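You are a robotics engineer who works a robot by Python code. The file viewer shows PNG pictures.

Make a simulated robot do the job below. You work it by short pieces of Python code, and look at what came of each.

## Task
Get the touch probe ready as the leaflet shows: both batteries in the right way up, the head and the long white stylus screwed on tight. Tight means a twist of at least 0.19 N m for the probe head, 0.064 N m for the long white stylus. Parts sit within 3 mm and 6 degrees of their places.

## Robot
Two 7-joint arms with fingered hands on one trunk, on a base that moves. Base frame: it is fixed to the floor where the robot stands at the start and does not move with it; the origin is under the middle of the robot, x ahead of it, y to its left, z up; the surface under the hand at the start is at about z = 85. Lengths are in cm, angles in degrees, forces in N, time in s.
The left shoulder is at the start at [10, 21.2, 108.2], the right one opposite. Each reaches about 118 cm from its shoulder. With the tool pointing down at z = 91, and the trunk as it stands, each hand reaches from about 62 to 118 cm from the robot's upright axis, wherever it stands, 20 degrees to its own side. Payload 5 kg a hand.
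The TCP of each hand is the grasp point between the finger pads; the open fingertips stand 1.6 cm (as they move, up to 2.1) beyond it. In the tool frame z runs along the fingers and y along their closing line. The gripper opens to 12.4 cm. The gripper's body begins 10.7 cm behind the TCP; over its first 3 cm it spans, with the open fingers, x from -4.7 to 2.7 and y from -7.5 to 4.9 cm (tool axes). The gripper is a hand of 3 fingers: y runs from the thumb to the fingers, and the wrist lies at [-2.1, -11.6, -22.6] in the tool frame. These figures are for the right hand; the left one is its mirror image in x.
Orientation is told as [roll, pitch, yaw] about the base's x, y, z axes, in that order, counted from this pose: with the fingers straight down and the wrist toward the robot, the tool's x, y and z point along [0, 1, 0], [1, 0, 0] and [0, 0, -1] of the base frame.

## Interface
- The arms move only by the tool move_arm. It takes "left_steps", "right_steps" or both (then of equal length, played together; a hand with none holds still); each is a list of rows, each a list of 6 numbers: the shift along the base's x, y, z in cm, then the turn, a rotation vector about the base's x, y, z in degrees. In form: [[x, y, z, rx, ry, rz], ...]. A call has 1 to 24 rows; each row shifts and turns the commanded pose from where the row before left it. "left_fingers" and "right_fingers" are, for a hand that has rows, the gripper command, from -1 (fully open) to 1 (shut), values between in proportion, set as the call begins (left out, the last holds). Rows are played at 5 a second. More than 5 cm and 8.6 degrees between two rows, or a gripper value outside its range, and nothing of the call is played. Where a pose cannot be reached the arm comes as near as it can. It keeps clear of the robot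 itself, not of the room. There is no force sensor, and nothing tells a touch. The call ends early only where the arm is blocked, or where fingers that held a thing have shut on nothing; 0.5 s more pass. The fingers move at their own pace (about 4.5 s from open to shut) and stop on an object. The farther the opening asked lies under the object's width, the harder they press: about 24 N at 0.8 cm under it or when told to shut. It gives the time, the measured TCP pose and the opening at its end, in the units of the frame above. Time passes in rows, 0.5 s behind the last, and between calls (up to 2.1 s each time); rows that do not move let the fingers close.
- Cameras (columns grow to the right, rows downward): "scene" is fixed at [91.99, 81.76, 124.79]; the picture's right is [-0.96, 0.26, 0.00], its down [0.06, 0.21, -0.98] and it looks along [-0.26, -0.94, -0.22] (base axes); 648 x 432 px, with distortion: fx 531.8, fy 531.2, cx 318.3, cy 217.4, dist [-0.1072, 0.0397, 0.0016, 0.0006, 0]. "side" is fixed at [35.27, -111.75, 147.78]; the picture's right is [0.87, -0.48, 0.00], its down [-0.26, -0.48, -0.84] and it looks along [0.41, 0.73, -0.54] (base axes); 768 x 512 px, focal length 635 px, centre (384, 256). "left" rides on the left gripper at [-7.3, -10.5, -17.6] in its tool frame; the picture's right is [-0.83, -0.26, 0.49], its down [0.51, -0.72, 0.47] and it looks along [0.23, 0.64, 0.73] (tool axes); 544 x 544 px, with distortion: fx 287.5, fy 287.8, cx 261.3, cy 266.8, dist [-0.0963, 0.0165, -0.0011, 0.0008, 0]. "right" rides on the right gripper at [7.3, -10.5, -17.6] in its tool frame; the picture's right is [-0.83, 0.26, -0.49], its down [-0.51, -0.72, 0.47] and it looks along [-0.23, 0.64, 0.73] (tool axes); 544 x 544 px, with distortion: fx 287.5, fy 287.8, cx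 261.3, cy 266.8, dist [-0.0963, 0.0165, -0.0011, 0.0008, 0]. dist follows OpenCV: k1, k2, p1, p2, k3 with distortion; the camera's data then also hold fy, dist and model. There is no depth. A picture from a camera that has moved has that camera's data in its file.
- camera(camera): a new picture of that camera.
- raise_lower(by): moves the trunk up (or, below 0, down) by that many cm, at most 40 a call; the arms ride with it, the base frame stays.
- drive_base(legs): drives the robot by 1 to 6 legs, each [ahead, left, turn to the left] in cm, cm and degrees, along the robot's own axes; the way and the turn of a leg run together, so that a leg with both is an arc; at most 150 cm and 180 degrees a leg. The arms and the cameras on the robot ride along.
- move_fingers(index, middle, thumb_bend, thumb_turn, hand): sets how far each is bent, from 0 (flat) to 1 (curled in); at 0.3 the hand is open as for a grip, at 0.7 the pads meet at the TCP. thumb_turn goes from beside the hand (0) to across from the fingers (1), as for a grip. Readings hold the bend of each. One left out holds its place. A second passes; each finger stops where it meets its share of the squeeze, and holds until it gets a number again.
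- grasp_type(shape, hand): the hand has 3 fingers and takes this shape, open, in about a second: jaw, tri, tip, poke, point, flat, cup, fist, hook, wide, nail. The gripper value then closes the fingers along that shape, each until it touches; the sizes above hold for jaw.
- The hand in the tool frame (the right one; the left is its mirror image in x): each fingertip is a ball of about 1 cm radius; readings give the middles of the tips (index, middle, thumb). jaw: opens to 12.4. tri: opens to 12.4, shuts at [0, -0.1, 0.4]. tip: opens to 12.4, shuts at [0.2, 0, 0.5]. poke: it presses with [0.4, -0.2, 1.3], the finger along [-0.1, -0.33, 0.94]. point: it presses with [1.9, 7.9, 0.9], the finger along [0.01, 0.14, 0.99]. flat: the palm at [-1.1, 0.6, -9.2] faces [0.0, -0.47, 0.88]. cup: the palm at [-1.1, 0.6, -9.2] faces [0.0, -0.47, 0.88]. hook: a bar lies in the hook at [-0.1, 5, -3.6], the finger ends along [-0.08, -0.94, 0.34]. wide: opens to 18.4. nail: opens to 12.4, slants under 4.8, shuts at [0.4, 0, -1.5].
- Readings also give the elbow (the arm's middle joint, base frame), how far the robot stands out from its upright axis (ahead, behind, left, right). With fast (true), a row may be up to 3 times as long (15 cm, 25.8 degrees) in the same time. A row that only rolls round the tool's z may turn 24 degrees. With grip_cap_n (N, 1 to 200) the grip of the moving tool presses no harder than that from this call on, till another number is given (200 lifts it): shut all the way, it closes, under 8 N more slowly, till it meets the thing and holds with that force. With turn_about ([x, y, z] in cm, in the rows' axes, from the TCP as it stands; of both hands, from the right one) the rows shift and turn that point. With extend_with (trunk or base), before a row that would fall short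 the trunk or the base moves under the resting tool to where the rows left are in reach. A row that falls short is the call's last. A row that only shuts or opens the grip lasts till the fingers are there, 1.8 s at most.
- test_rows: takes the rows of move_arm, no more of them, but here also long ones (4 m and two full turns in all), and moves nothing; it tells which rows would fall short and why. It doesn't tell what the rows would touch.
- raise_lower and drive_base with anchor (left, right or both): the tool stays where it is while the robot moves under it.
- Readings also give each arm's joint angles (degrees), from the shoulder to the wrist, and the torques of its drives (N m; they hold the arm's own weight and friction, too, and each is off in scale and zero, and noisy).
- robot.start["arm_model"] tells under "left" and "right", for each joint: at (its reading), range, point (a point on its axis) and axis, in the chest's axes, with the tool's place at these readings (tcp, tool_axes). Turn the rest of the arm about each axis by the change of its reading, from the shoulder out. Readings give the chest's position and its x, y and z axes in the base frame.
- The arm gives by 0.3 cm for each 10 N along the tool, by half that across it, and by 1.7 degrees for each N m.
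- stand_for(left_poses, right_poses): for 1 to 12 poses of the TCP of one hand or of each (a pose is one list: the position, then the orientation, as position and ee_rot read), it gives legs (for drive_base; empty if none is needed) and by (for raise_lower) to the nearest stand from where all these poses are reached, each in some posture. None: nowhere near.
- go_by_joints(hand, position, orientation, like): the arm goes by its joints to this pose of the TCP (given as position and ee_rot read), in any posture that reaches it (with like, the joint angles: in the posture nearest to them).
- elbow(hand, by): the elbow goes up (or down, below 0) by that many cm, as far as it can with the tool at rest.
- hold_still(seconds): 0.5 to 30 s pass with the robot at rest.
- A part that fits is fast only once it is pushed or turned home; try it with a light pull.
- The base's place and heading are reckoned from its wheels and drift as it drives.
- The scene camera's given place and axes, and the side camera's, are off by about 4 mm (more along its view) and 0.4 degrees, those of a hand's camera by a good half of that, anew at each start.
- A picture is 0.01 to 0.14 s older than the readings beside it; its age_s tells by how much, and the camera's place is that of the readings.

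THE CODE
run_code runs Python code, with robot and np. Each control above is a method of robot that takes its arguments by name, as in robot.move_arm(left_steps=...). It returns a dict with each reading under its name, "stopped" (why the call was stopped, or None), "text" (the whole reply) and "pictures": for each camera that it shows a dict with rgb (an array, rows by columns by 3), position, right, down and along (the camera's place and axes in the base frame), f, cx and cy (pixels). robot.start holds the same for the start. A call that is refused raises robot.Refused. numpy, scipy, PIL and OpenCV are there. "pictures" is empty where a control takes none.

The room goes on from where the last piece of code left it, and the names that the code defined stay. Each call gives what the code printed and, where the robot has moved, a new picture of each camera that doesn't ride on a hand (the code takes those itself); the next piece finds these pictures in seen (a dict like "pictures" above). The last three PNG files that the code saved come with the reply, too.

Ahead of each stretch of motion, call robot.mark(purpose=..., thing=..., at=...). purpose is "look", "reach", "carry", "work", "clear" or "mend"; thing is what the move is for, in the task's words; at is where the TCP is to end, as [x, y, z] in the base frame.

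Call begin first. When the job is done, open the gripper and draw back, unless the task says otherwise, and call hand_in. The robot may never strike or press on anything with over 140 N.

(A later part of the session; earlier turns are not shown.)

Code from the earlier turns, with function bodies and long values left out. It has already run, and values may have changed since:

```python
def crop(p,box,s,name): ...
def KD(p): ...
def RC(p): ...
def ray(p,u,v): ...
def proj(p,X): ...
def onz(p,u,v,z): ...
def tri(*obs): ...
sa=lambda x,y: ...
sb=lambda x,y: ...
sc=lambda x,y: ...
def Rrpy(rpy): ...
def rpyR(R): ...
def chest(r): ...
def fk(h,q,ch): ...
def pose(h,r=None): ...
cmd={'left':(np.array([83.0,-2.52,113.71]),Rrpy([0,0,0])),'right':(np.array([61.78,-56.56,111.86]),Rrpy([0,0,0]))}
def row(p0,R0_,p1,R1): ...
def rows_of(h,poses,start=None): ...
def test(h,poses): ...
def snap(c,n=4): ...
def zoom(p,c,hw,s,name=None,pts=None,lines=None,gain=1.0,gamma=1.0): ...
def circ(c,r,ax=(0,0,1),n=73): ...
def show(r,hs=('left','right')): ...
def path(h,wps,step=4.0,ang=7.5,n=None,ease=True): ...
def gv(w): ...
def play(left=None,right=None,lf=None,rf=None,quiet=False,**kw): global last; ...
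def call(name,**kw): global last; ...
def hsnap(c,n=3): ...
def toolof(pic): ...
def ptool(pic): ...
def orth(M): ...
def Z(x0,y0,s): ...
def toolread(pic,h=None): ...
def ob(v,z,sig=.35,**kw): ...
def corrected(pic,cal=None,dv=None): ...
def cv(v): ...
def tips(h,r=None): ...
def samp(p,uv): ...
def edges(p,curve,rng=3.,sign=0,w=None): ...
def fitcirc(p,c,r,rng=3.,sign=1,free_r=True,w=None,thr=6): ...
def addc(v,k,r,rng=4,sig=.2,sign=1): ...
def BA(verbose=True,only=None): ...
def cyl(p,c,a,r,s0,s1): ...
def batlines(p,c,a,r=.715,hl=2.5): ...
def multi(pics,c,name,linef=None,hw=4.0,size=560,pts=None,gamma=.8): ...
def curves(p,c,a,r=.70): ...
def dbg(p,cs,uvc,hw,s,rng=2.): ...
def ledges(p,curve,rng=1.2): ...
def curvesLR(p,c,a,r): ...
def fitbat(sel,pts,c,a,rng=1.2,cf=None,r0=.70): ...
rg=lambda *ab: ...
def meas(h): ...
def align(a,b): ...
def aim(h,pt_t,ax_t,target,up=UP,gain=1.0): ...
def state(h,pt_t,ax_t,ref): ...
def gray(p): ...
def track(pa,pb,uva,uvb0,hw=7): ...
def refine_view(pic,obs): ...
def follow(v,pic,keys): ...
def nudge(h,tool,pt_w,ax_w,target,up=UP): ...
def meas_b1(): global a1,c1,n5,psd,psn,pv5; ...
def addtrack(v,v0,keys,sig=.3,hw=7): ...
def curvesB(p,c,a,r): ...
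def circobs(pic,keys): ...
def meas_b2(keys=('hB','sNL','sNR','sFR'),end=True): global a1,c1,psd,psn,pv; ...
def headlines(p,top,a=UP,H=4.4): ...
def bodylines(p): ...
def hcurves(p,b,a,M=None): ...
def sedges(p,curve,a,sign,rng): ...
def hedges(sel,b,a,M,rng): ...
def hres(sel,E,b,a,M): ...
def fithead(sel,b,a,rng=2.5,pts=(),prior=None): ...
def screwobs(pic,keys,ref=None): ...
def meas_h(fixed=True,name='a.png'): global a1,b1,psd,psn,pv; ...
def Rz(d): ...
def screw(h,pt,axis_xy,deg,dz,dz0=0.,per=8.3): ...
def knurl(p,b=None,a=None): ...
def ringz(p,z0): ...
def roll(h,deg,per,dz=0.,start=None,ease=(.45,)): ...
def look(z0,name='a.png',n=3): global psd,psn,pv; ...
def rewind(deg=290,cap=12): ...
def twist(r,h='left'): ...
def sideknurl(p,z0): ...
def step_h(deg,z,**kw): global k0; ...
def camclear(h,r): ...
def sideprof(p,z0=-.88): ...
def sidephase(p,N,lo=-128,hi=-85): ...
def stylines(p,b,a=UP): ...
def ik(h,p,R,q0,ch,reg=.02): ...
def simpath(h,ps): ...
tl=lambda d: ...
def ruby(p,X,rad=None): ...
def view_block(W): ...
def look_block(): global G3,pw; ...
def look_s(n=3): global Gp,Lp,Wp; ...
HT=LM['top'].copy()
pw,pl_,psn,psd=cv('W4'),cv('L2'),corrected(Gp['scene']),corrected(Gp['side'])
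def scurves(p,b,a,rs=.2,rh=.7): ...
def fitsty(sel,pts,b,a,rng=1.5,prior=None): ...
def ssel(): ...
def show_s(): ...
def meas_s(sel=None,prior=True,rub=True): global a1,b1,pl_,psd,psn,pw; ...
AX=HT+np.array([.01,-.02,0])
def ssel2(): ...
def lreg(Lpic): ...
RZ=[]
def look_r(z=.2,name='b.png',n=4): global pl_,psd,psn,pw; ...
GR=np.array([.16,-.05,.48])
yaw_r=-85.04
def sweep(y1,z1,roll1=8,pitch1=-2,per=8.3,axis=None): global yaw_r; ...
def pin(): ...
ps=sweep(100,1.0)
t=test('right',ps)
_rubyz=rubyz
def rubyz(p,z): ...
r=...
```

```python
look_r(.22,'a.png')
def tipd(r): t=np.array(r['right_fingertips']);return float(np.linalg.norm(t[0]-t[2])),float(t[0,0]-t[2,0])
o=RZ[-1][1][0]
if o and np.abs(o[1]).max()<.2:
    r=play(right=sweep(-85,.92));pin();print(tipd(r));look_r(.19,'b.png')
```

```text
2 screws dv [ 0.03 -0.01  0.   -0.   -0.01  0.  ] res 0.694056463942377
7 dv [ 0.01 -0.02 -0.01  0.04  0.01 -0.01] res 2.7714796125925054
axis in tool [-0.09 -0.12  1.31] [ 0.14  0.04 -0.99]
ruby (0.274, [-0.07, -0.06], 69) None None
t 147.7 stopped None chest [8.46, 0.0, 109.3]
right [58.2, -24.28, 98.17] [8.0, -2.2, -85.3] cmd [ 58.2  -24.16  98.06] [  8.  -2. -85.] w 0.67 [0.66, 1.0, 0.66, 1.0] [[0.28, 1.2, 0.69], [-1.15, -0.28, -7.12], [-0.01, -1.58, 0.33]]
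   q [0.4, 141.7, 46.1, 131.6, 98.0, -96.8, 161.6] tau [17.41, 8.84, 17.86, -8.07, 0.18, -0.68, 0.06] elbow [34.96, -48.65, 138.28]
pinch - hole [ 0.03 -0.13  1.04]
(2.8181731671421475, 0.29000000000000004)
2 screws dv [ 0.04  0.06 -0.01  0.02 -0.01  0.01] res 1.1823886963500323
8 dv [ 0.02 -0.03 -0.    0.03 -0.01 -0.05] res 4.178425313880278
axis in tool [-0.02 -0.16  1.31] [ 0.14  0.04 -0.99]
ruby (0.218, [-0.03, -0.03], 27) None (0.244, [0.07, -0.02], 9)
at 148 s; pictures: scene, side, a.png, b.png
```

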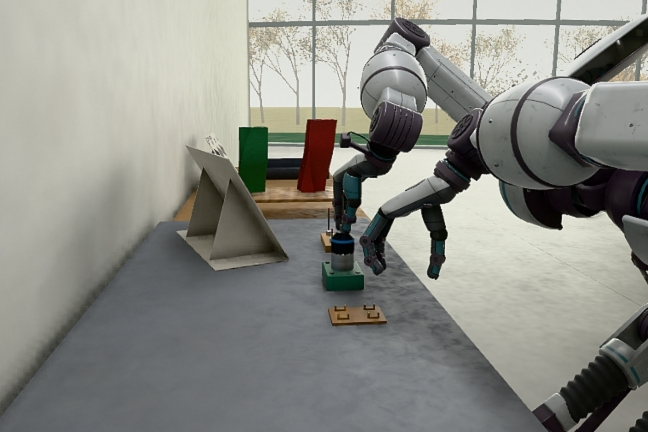

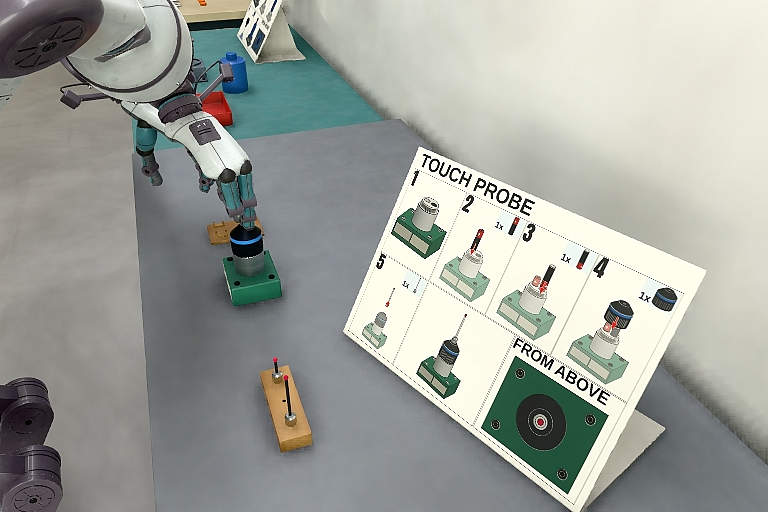

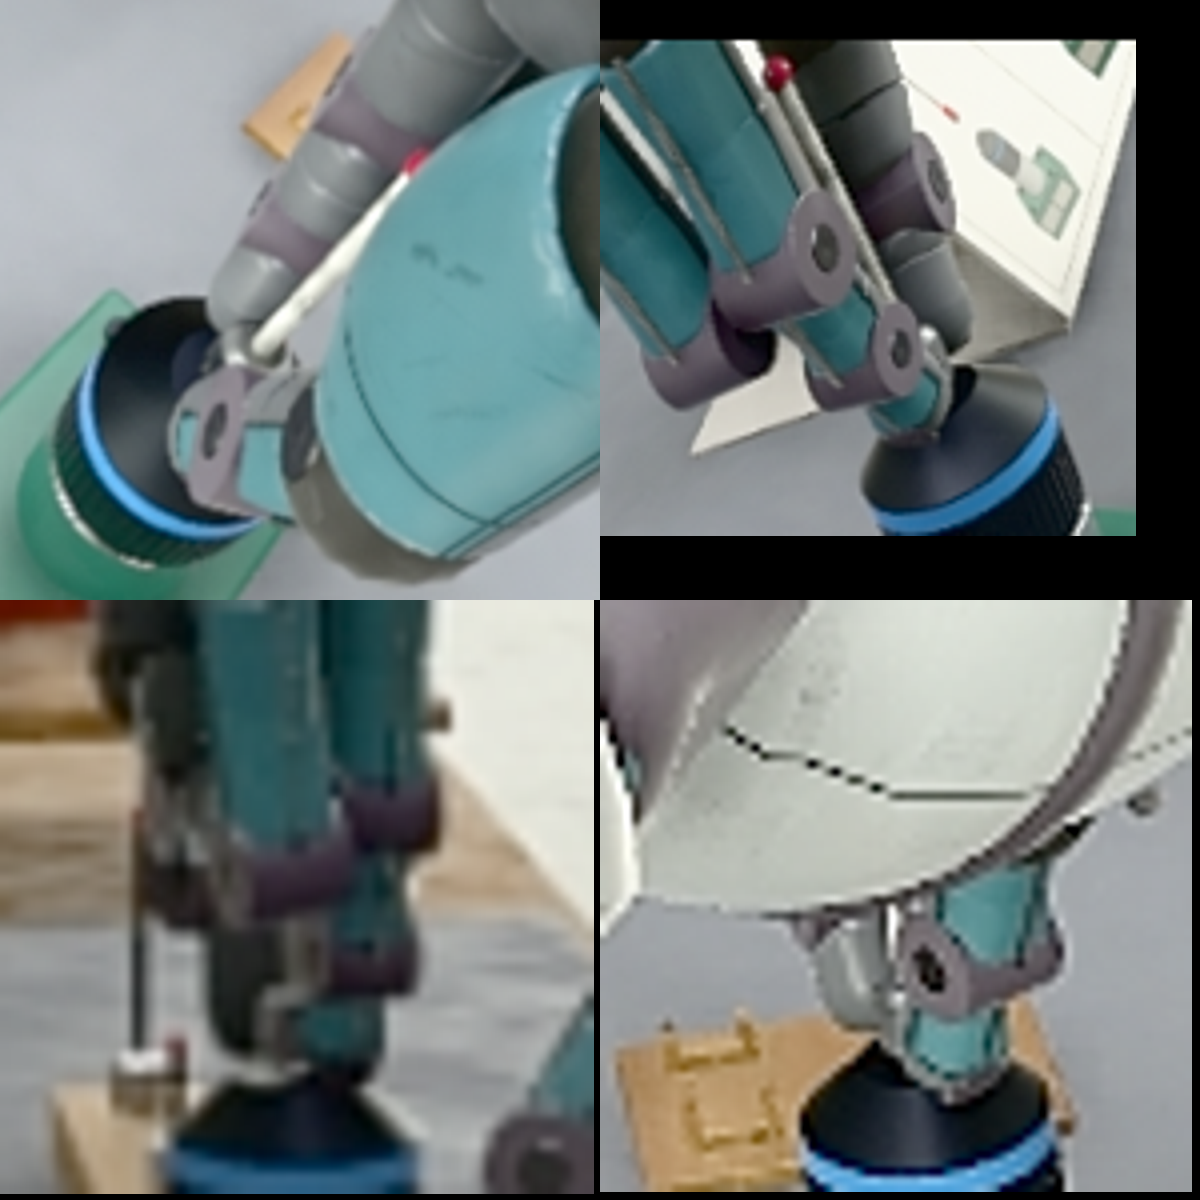

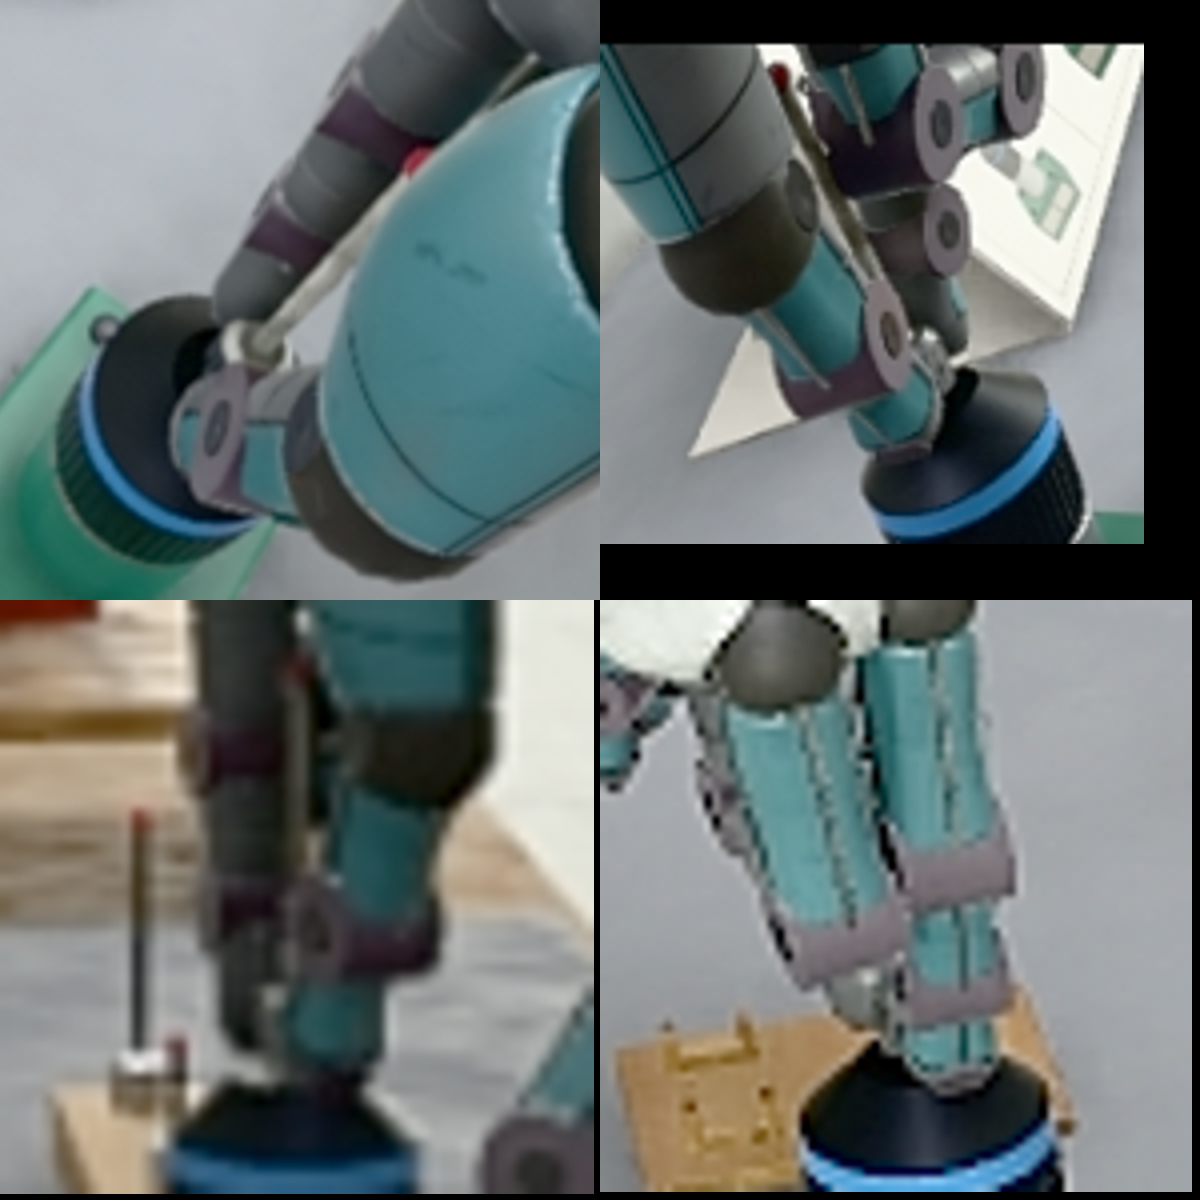

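```python
GR=np.array([.14,-.1,.48]);OPEN=[RZ[2] if len(RZ)>2 else None];print([x[:2] for x in RZ])
def back(z):
    r=play(right=[cmd['right']],rf=gv(2.8),quiet=True)
    r=play(right=sweep(100,.93),quiet=True);pin();look_r(z,'a.png',5);OPEN.append(RZ[-1])
    return not r['stopped'] and np.linalg.norm((pw['tool'][0]+pw['tool'][1]@GR-HT)[:2])<.25
def stroke(z,cap=10):
    r=play(right=[cmd['right']],rf=1,grip_cap_n=cap);d=tipd(r);print(d)
    if 2.55<d[0]<3.3:
        r=play(right=sweep(-85,.9));pin();print(tipd(r));look_r(z,'b.png')
if back(.2): stroke(.17)
```

```text
[(133.8, ((0.23, [0.05, 0.04], 26), (0.282, [-0.27, 0.07], 1), (0.224, [0.08, -0.03], 16))), (135.4, ((0.227, [0.02, 0.02], 37), (0.362, [-0.15, 0.04], 4), (0.244, [0.07, -0.02], 14))), (140.7, ((0.254, [-0.04, -0.03], 62), None, None)), (142.4, ((0.274, [-0.07, -0.06], 69), None, None)), (147.7, ((0.218, [-0.03, -0.03], 27), None, (0.244, [0.07, -0.02], 9)))]
pinch - hole [-0.01  0.06  1.23]
2 screws dv [ 0.02  0.02 -0.    0.01 -0.01  0.01] res 0.47288320647198434
7 dv [-0.01  0.   -0.01  0.04  0.04 -0.03] res 4.45330316270803
axis in tool [ 0.02 -0.22  1.5 ] [ 0.14  0.04 -0.99]
ruby (0.226, [-0.05, -0.04], 71) None None
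t 156.7 stopped None chest [8.44, -0.11, 109.34]
right [58.57, -23.93, 98.32] [8.3, -2.2, 100.0] cmd [ 58.61 -23.99  98.07] [  8.  -2. 100.] w 1.13 [0.68, 0.97, 0.65, 1.0] [[0.29, 1.2, 0.51], [-1.12, -0.47, -6.4], [-0.02, -1.7, 0.33]]
   q [-15.1, 117.9, 56.4, 109.7, 145.0, -73.1, -63.0] tau [19.95, 14.04, 23.83, -7.96, 1.84, 0.14, 0.13] elbow [30.9, -62.03, 121.98]
(2.9220711832534128, 0.31)
t 161.9 stopped None chest [8.44, -0.08, 109.32]
right [58.07, -24.32, 98.28] [8.4, -1.9, -84.9] cmd [ 58.22 -24.21  98.04] [  8.  -2. -85.] w 0.85 [0.67, 1.0, 0.67, 1.0] [[0.25, 1.26, 0.49], [-1.16, -0.14, -7.1], [0.05, -1.59, 0.42]]
   q [1.5, 141.9, 45.1, 131.9, 98.0, -95.6, 161.2] tau [17.53, 11.12, 17.19, -11.15, -1.57, -0.59, 0.15] elbow [34.81, -48.78, 138.75]
pinch - hole [-0.1  -0.14  1.16]
(2.8578663369723922, 0.2)
2 screws dv [ 0.09  0.1  -0.02  0.02 -0.01  0.01] res 2.0625789349811554
9 dv [ 0.    0.01 -0.    0.01  0.05 -0.06] res 3.7018468455897846
axis in tool [ 0.02 -0.17  1.44] [ 0.15  0.03 -0.99]
ruby (0.218, [-0.09, -0.07], 19) None (0.178, [0.11, -0.03], 17)
at 162 s; pictures: scene, side, a.png, b.png
```

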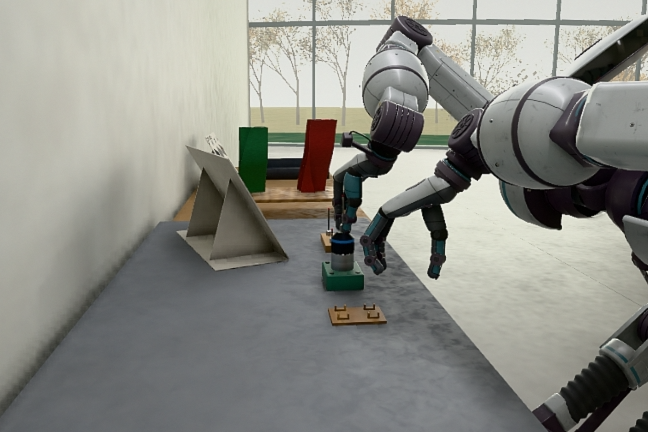

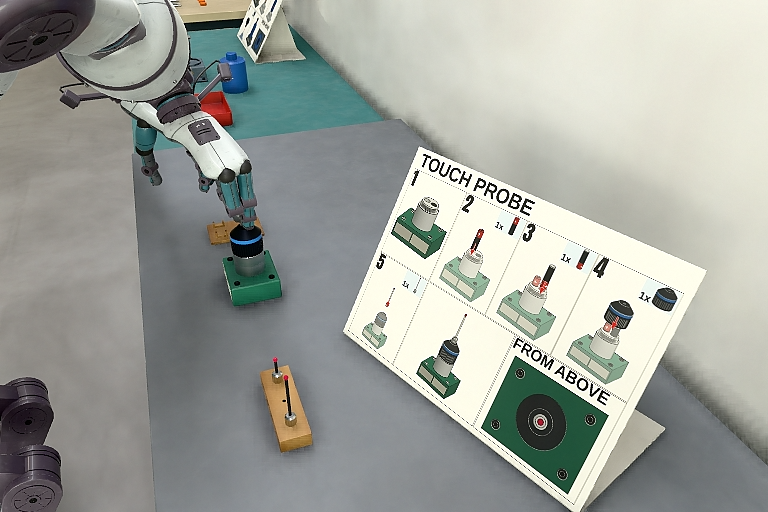

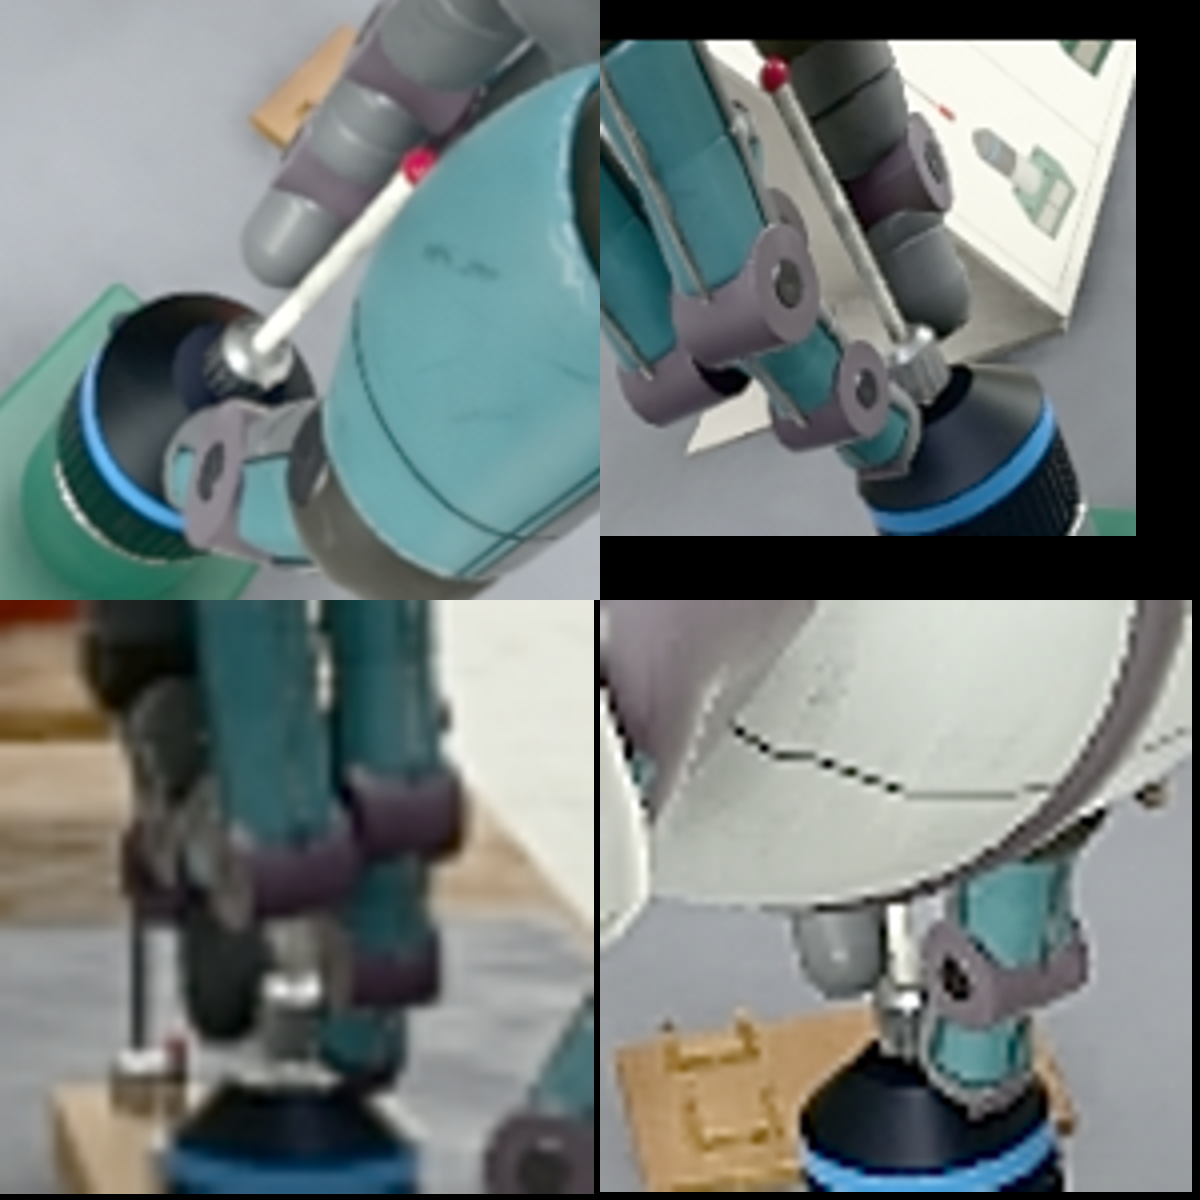

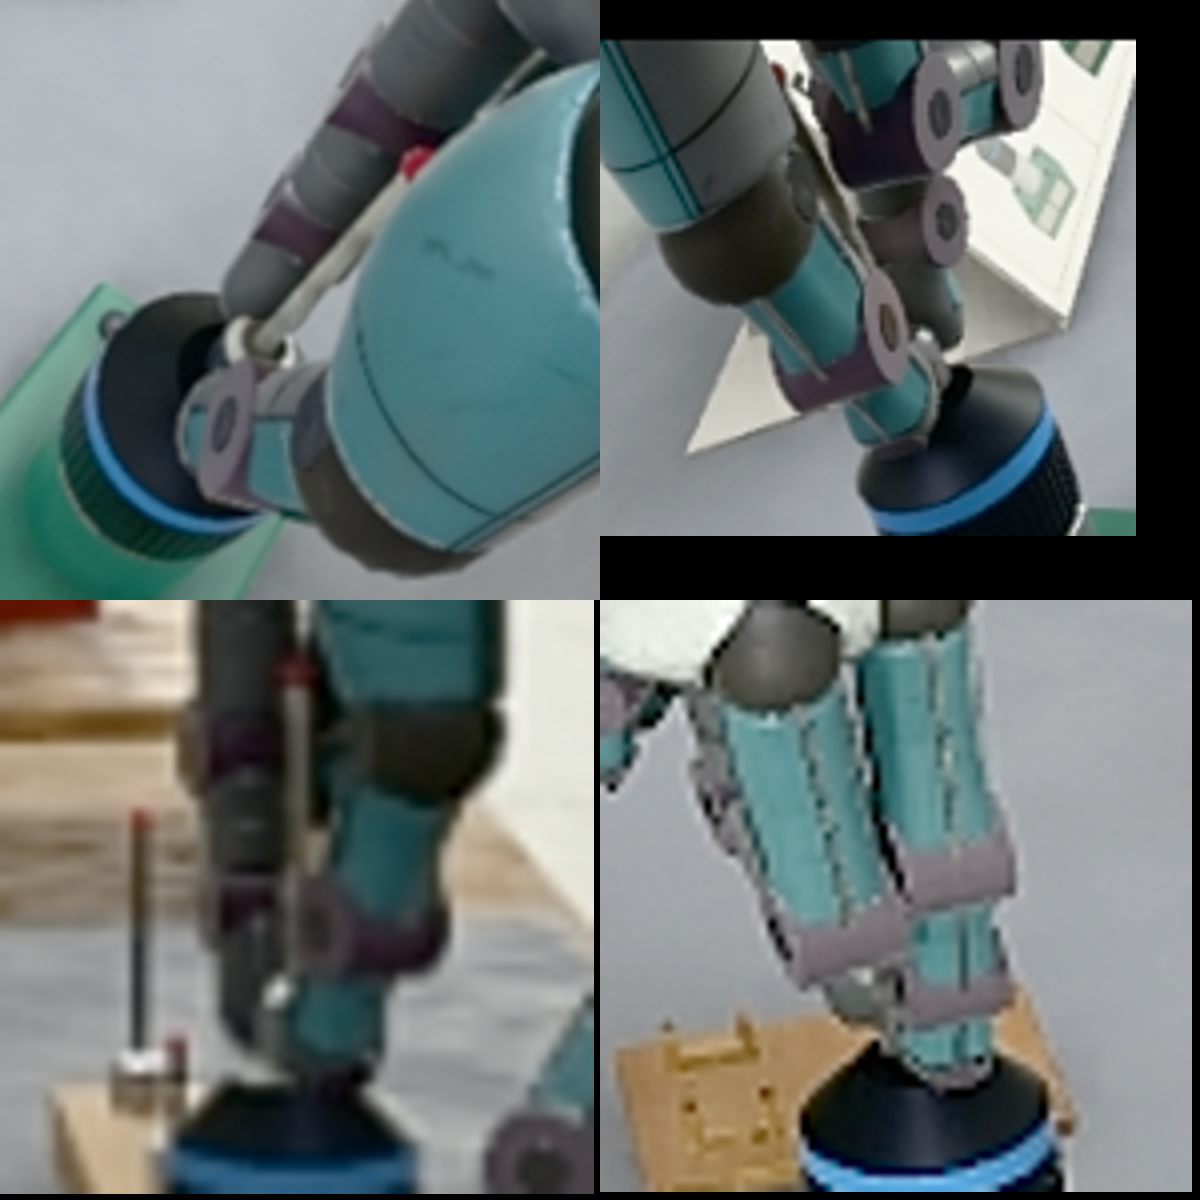

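```python
ZP=.82
def back(z):
    r=play(right=[cmd['right']],rf=gv(2.8),quiet=True)
    r=play(right=sweep(100,ZP),quiet=True);pin();look_r(z,'a.png',5);OPEN.append(RZ[-1])
    return not r['stopped'] and np.linalg.norm((pw['tool'][0]+pw['tool'][1]@GR-HT)[:2])<.25
def stroke(z,cap=10):
    r=play(right=[cmd['right']],rf=1,grip_cap_n=cap);d=tipd(r);print(d)
    if 2.55<d[0]<3.3:
        r=play(right=sweep(-85,ZP-.03));pin();print(tipd(r));look_r(z,'b.png')
if back(.18): stroke(.15)
```

```text
pinch - hole [-0.04 -0.02  1.13]
2 screws dv [-0.01  0.02  0.    0.01  0.   -0.  ] res 0.45461031818986536
7 dv [ 0.01 -0.   -0.01  0.06  0.01 -0.05] res 2.7983582198560937
axis in tool [-0.05 -0.14  1.41] [ 0.14  0.04 -0.99]
ruby (0.177, [-0.04, -0.03], 59) None None
t 170.8 stopped None chest [8.43, -0.1, 109.38]
right [58.54, -23.93, 98.22] [8.3, -2.1, 100.1] cmd [ 58.61 -23.99  97.96] [  8.  -2. 100.] w 0.92 [0.67, 0.96, 0.66, 1.0] [[0.27, 1.16, 0.43], [-1.39, -0.52, -6.39], [0.03, -1.69, 0.24]]
   q [-14.5, 118.0, 55.5, 109.8, 145.2, -72.7, -63.3] tau [18.26, 14.37, 23.87, -6.91, 1.81, 0.04, -0.06] elbow [30.75, -61.95, 122.28]
(2.866391459657944, 0.24000000000000002)
t 176.0 stopped None chest [8.27, -0.13, 109.38]
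right [58.27, -24.25, 98.22] [8.3, -2.0, -85.1] cmd [ 58.22 -24.21  97.93] [  8.  -2. -85.] w 0.61 [0.66, 1.0, 0.67, 1.0] [[0.3, 1.31, 0.63], [-1.32, -0.24, -7.03], [-0.01, -1.67, 0.35]]
   q [1.7, 142.7, 44.4, 131.7, 98.5, -94.8, 161.5] tau [15.95, 8.24, 16.36, -9.71, -0.27, -0.13, -0.07] elbow [34.64, -48.22, 139.52]
pinch - hole [ 0.02 -0.06  1.07]
(3.009136088647371, 0.31)
2 screws dv [ 0.02  0.09 -0.02  0.02 -0.01 -0.  ] res 1.8627737144042746
8 dv [ 0.08  0.02 -0.03  0.03  0.   -0.03] res 3.1887268360641485
axis in tool [-0.02 -0.1   1.37] [ 0.14  0.03 -0.99]
ruby (0.155, [-0.07, -0.05], 30) None (0.163, [0.11, -0.04], 18)
at 176 s; pictures: scene, side, a.png, b.png
```

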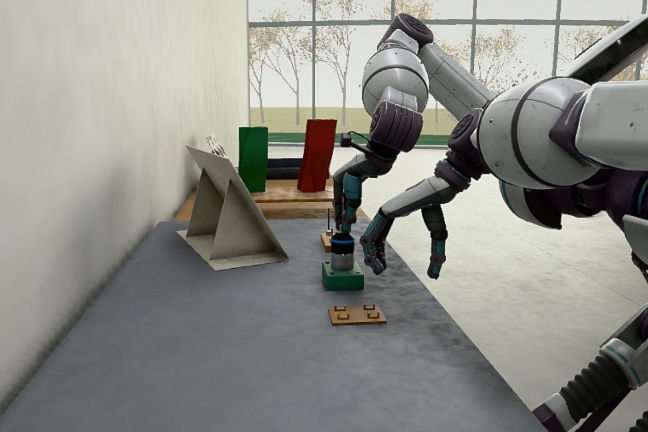

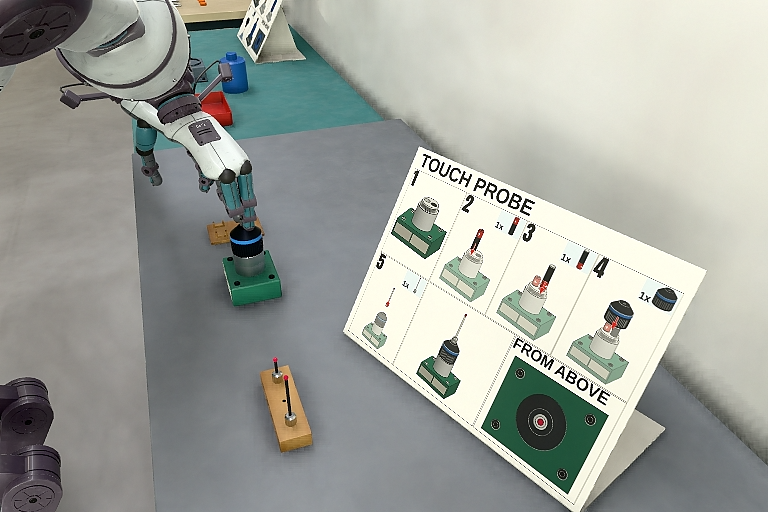

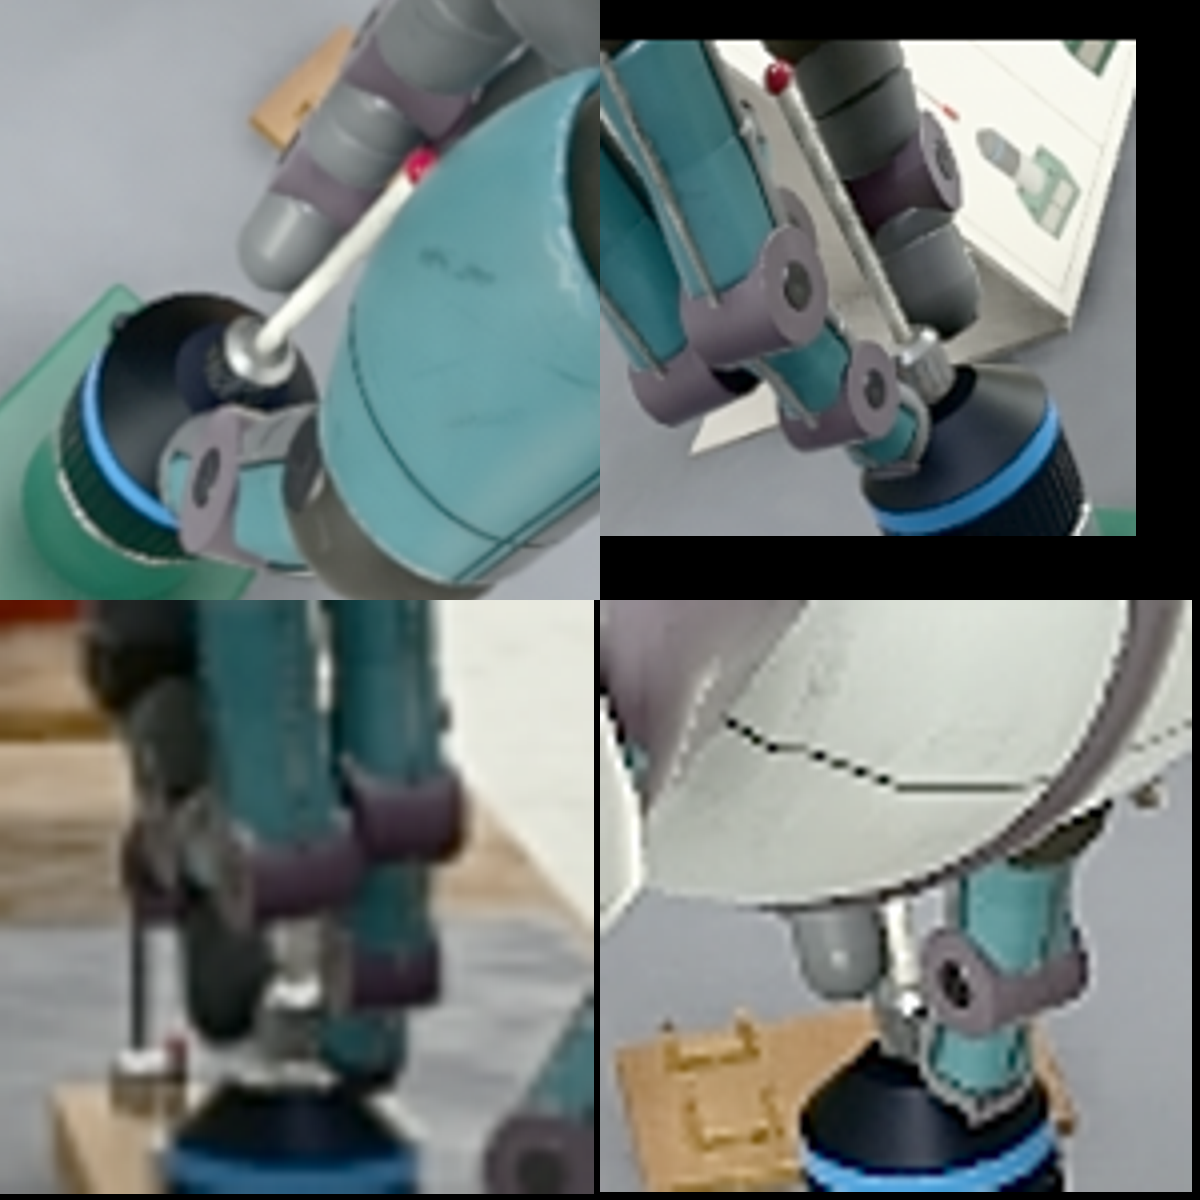

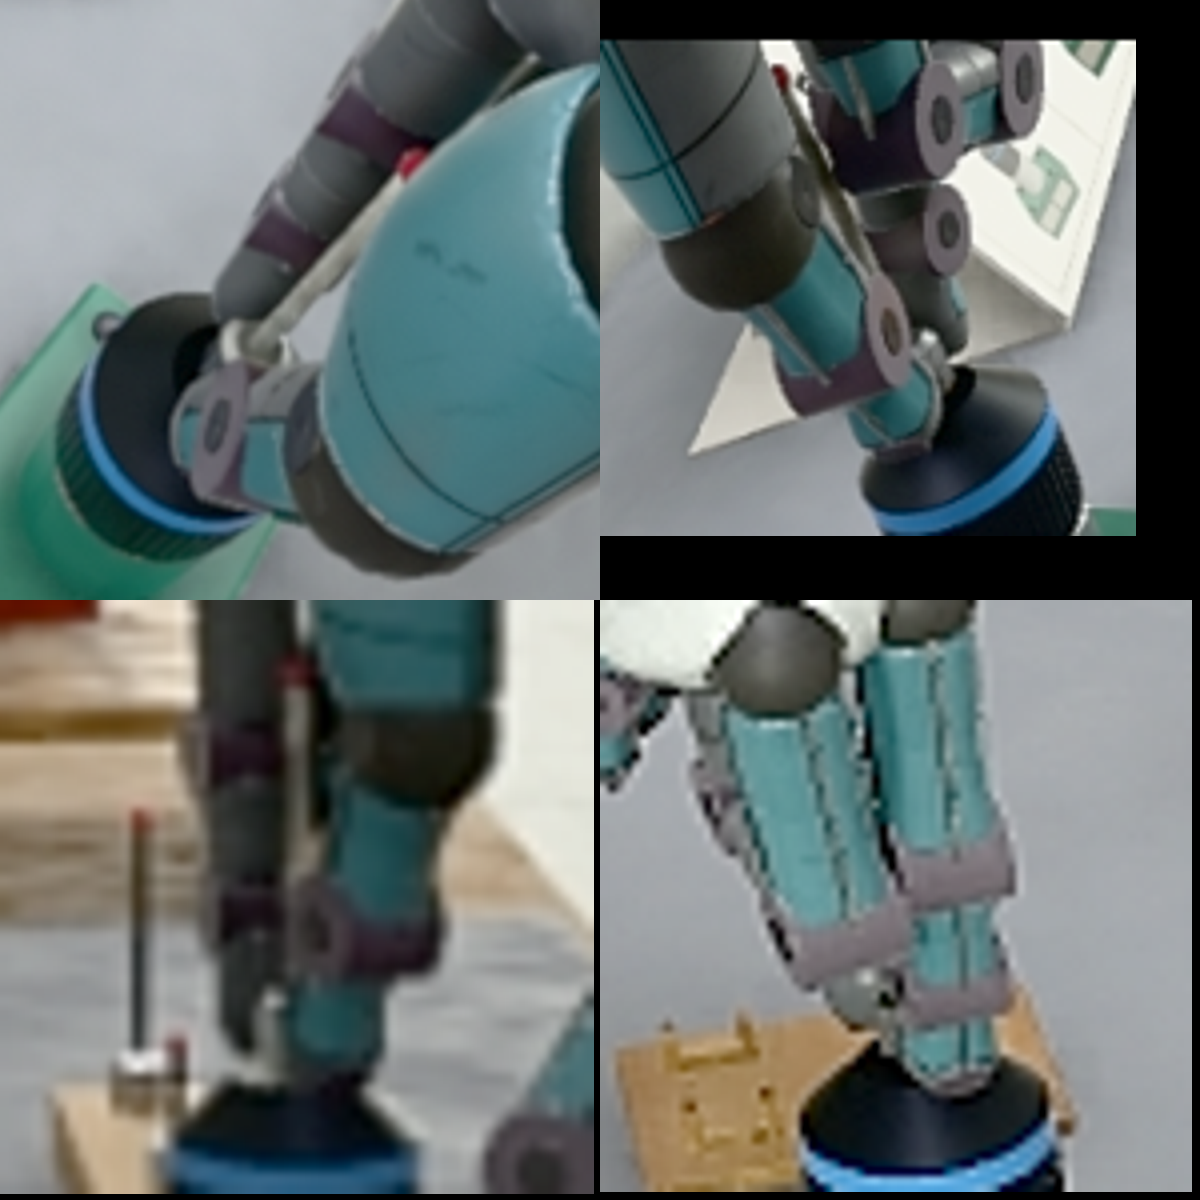

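```python
ZP=.76
if back(.14): stroke(.11)
```

```text
pinch - hole [-0.01 -0.02  1.06]
2 screws dv [-0.02  0.05  0.01  0.02  0.02 -0.03] res 1.0745638648565583
7 dv [ 0.05  0.01 -0.01  0.06  0.01  0.  ] res 4.297153195163854
axis in tool [-0.01 -0.17  1.4 ] [ 0.14  0.03 -0.99]
ruby (0.125, [-0.04, -0.04], 57) None None
t 184.8 stopped None chest [8.29, -0.12, 109.38]
right [58.56, -24.02, 98.35] [8.0, -1.9, 100.2] cmd [ 58.61 -23.99  97.9 ] [  8.  -2. 100.] w 1.16 [0.67, 0.97, 0.67, 1.0] [[0.29, 1.28, 0.43], [-1.25, -0.31, -6.34], [-0.06, -1.66, 0.38]]
   q [-16.8, 117.3, 58.6, 109.9, 143.8, -73.6, -62.2] tau [19.04, 14.06, 24.42, -6.72, 2.24, 0.23, 0.25] elbow [30.76, -62.36, 121.47]
(2.9611821963533416, 0.35)
t 190.1 stopped None chest [8.32, -0.12, 109.34]
right [58.22, -24.25, 98.23] [8.2, -2.3, -84.9] cmd [ 58.22 -24.21  97.87] [  8.  -2. -85.] w 0.99 [0.67, 1.0, 0.67, 1.0] [[0.29, 1.28, 0.43], [-1.23, -0.27, -7.1], [-0.06, -1.66, 0.38]]
   q [-0.1, 141.2, 46.8, 131.7, 97.7, -97.3, 161.5] tau [16.86, 10.27, 17.44, -9.67, -0.38, -1.0, -0.02] elbow [34.9, -48.98, 137.85]
pinch - hole [-0.02 -0.08  1.1 ]
(2.9611821963533416, 0.35)
2 screws dv [ 0.01  0.11 -0.02  0.02  0.    0.02] res 2.2620395466580274
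8 dv [ 0.03  0.01 -0.01  0.03  0.01 -0.01] res 3.804362192708529
axis in tool [ 0.01 -0.1   1.45] [ 0.14  0.04 -0.99]
ruby (0.111, [-0.07, -0.05], 30) None (0.197, [0.13, -0.04], 12)
at 190 s; pictures: scene, side, a.png, b.png
```

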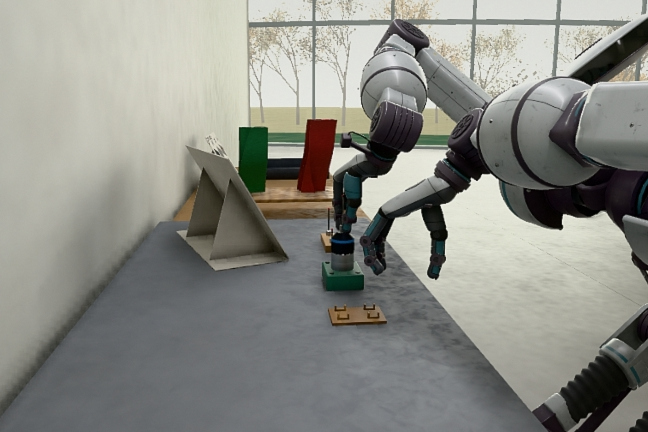

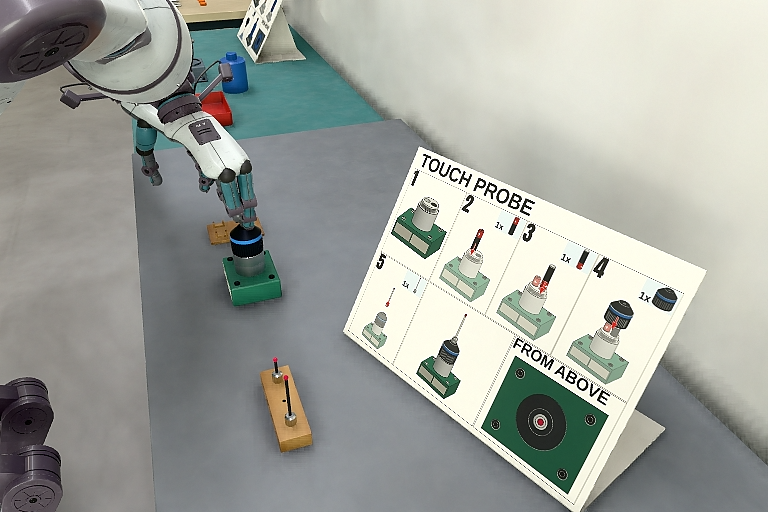

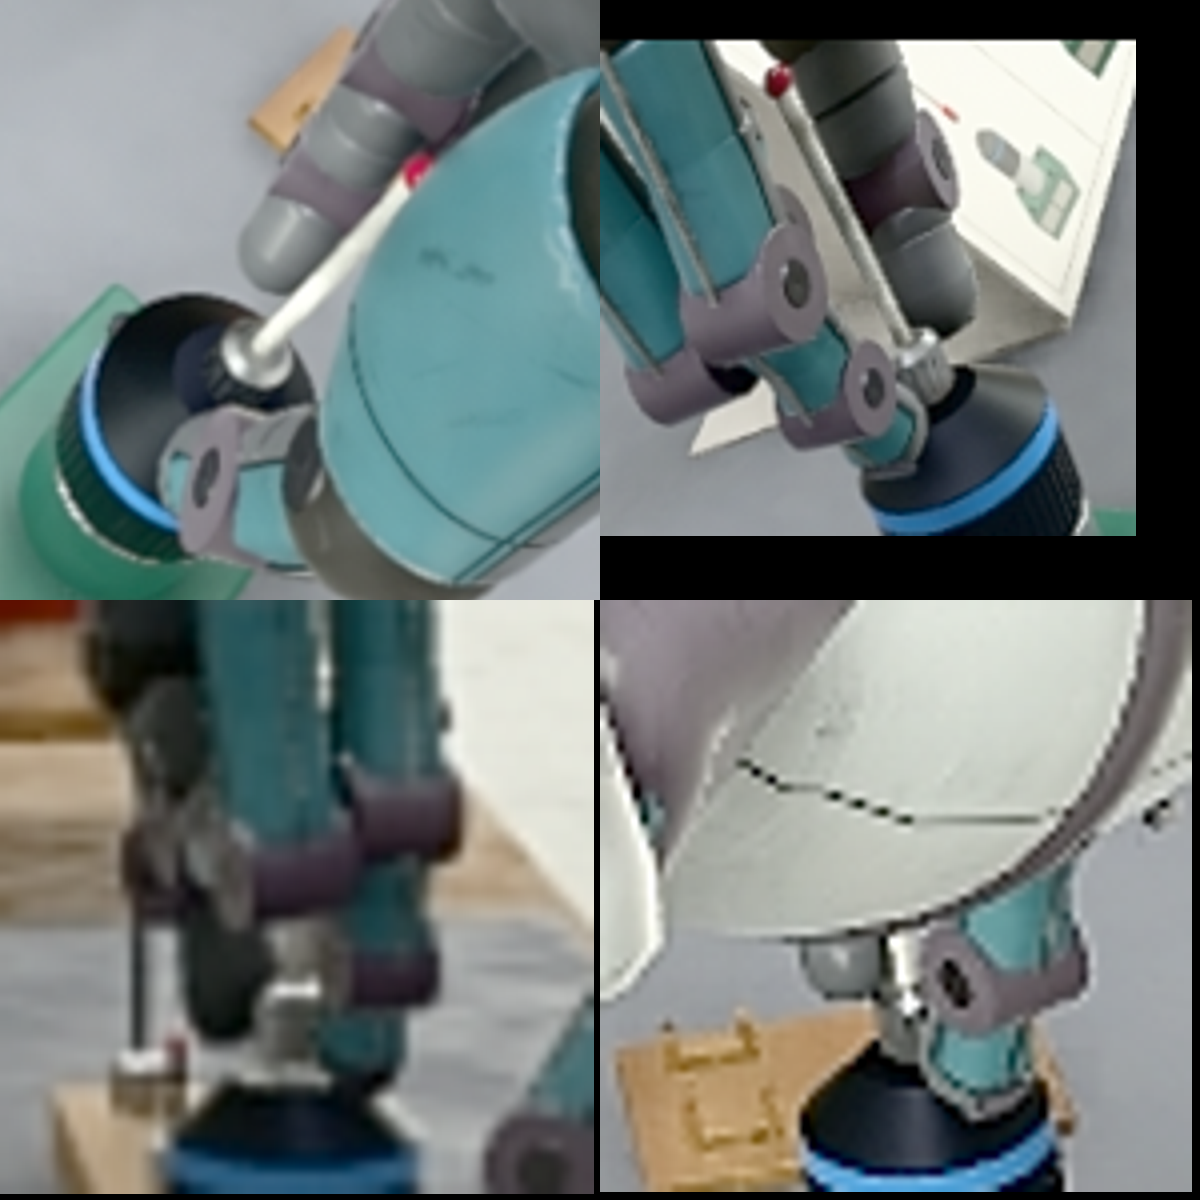

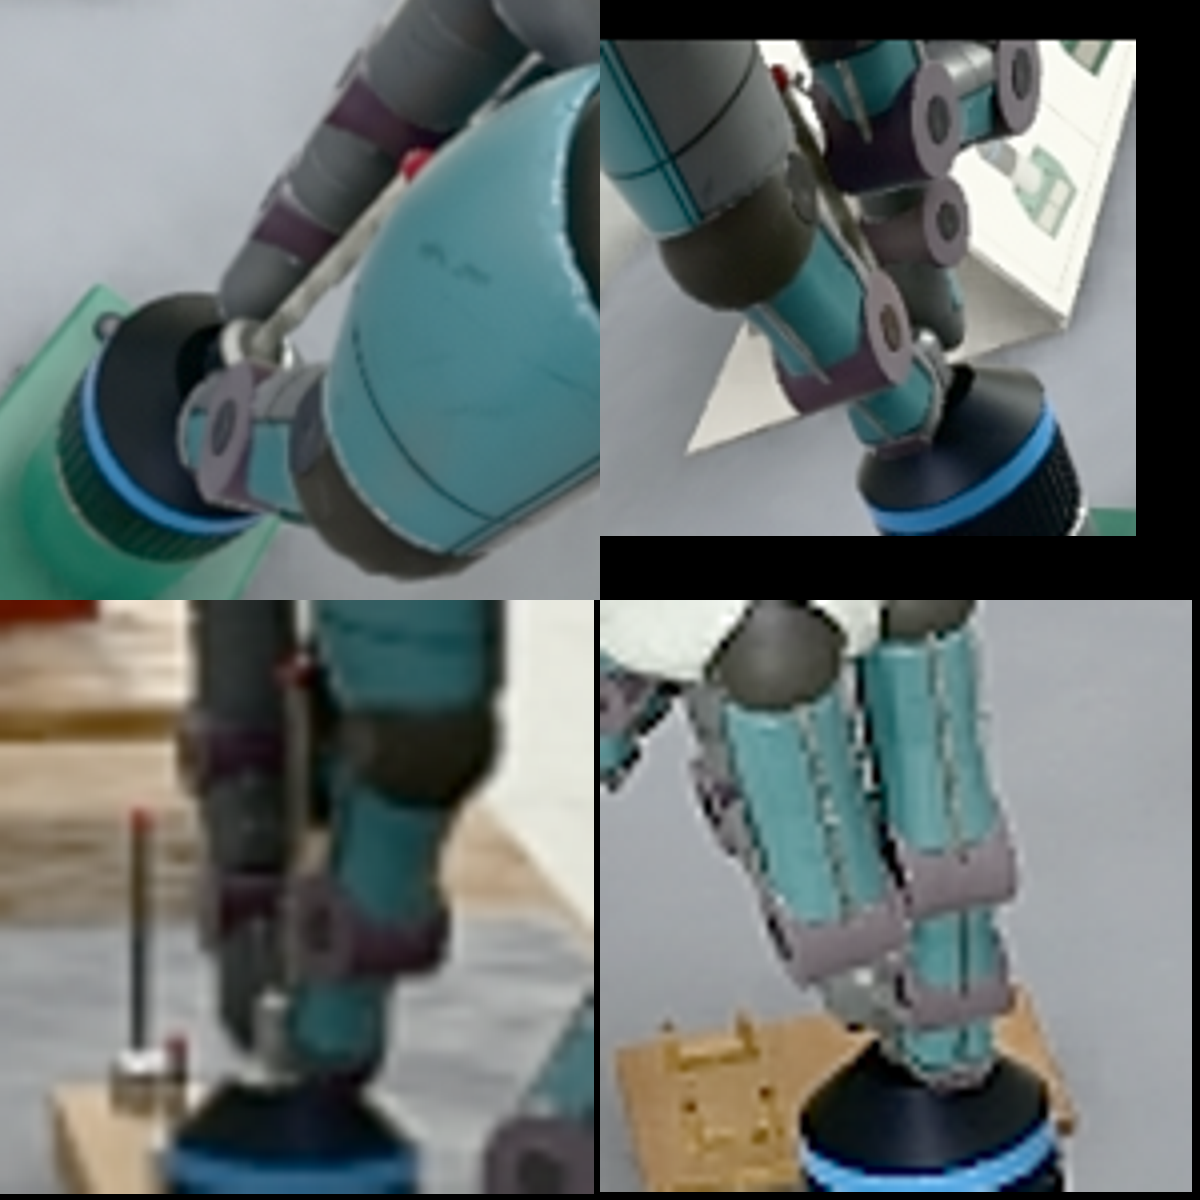

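```python
ZP=.73
if back(.1): stroke(.07,14)
```

```text
pinch - hole [-0.08  0.07  1.  ]
2 screws dv [ 0.07  0.03  0.01  0.01 -0.01 -0.01] res 1.428872756045196
7 dv [ 0.03  0.02 -0.    0.07  0.   -0.04] res 4.670731395911551
axis in tool [ 0.03 -0.23  1.38] [ 0.14  0.04 -0.99]
ruby (0.124, [-0.06, -0.05], 65) None None
t 198.8 stopped None chest [8.3, -0.12, 109.36]
right [58.57, -23.89, 98.06] [8.0, -2.0, 100.1] cmd [ 58.61 -23.99  97.87] [  8.  -2. 100.] w 0.83 [0.68, 0.97, 0.66, 1.0] [[0.4, 1.24, 0.54], [-1.42, -0.45, -6.37], [-0.01, -1.54, 0.22]]
   q [-15.7, 117.7, 57.0, 109.8, 144.5, -72.9, -62.9] tau [19.23, 14.77, 24.27, -6.32, 2.45, 0.25, 0.04] elbow [31.06, -62.29, 121.8]
(2.828232663696536, 0.41000000000000003)
t 204.1 stopped None chest [8.25, -0.18, 109.38]
right [58.15, -24.19, 98.17] [8.0, -2.0, -84.9] cmd [ 58.22 -24.21  97.84] [  8.  -2. -85.] w 0.67 [0.66, 1.0, 0.67, 1.0] [[0.3, 1.31, 0.59], [-1.28, -0.29, -7.08], [0.15, -1.61, 0.24]]
   q [0.4, 141.6, 46.0, 131.7, 97.9, -96.4, 161.3] tau [16.96, 10.63, 18.72, -10.98, -1.22, -0.09, 0.15] elbow [34.93, -48.86, 138.33]
pinch - hole [-0.09 -0.04  1.03]
(2.9447240957346072, 0.15)
2 screws dv [ 0.04  0.05 -0.01  0.01 -0.01  0.01] res 1.0667849193513692
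8 dv [ 0.04 -0.01  0.02  0.01 -0.02 -0.07] res 2.7976487656658833
axis in tool [ 0.05 -0.11  1.43] [ 0.14  0.03 -0.99]
ruby (0.076, [-0.08, -0.07], 16) None (-0.002, [0.11, -0.03], 13)
at 204 s; pictures: scene, side, a.png, b.png
```

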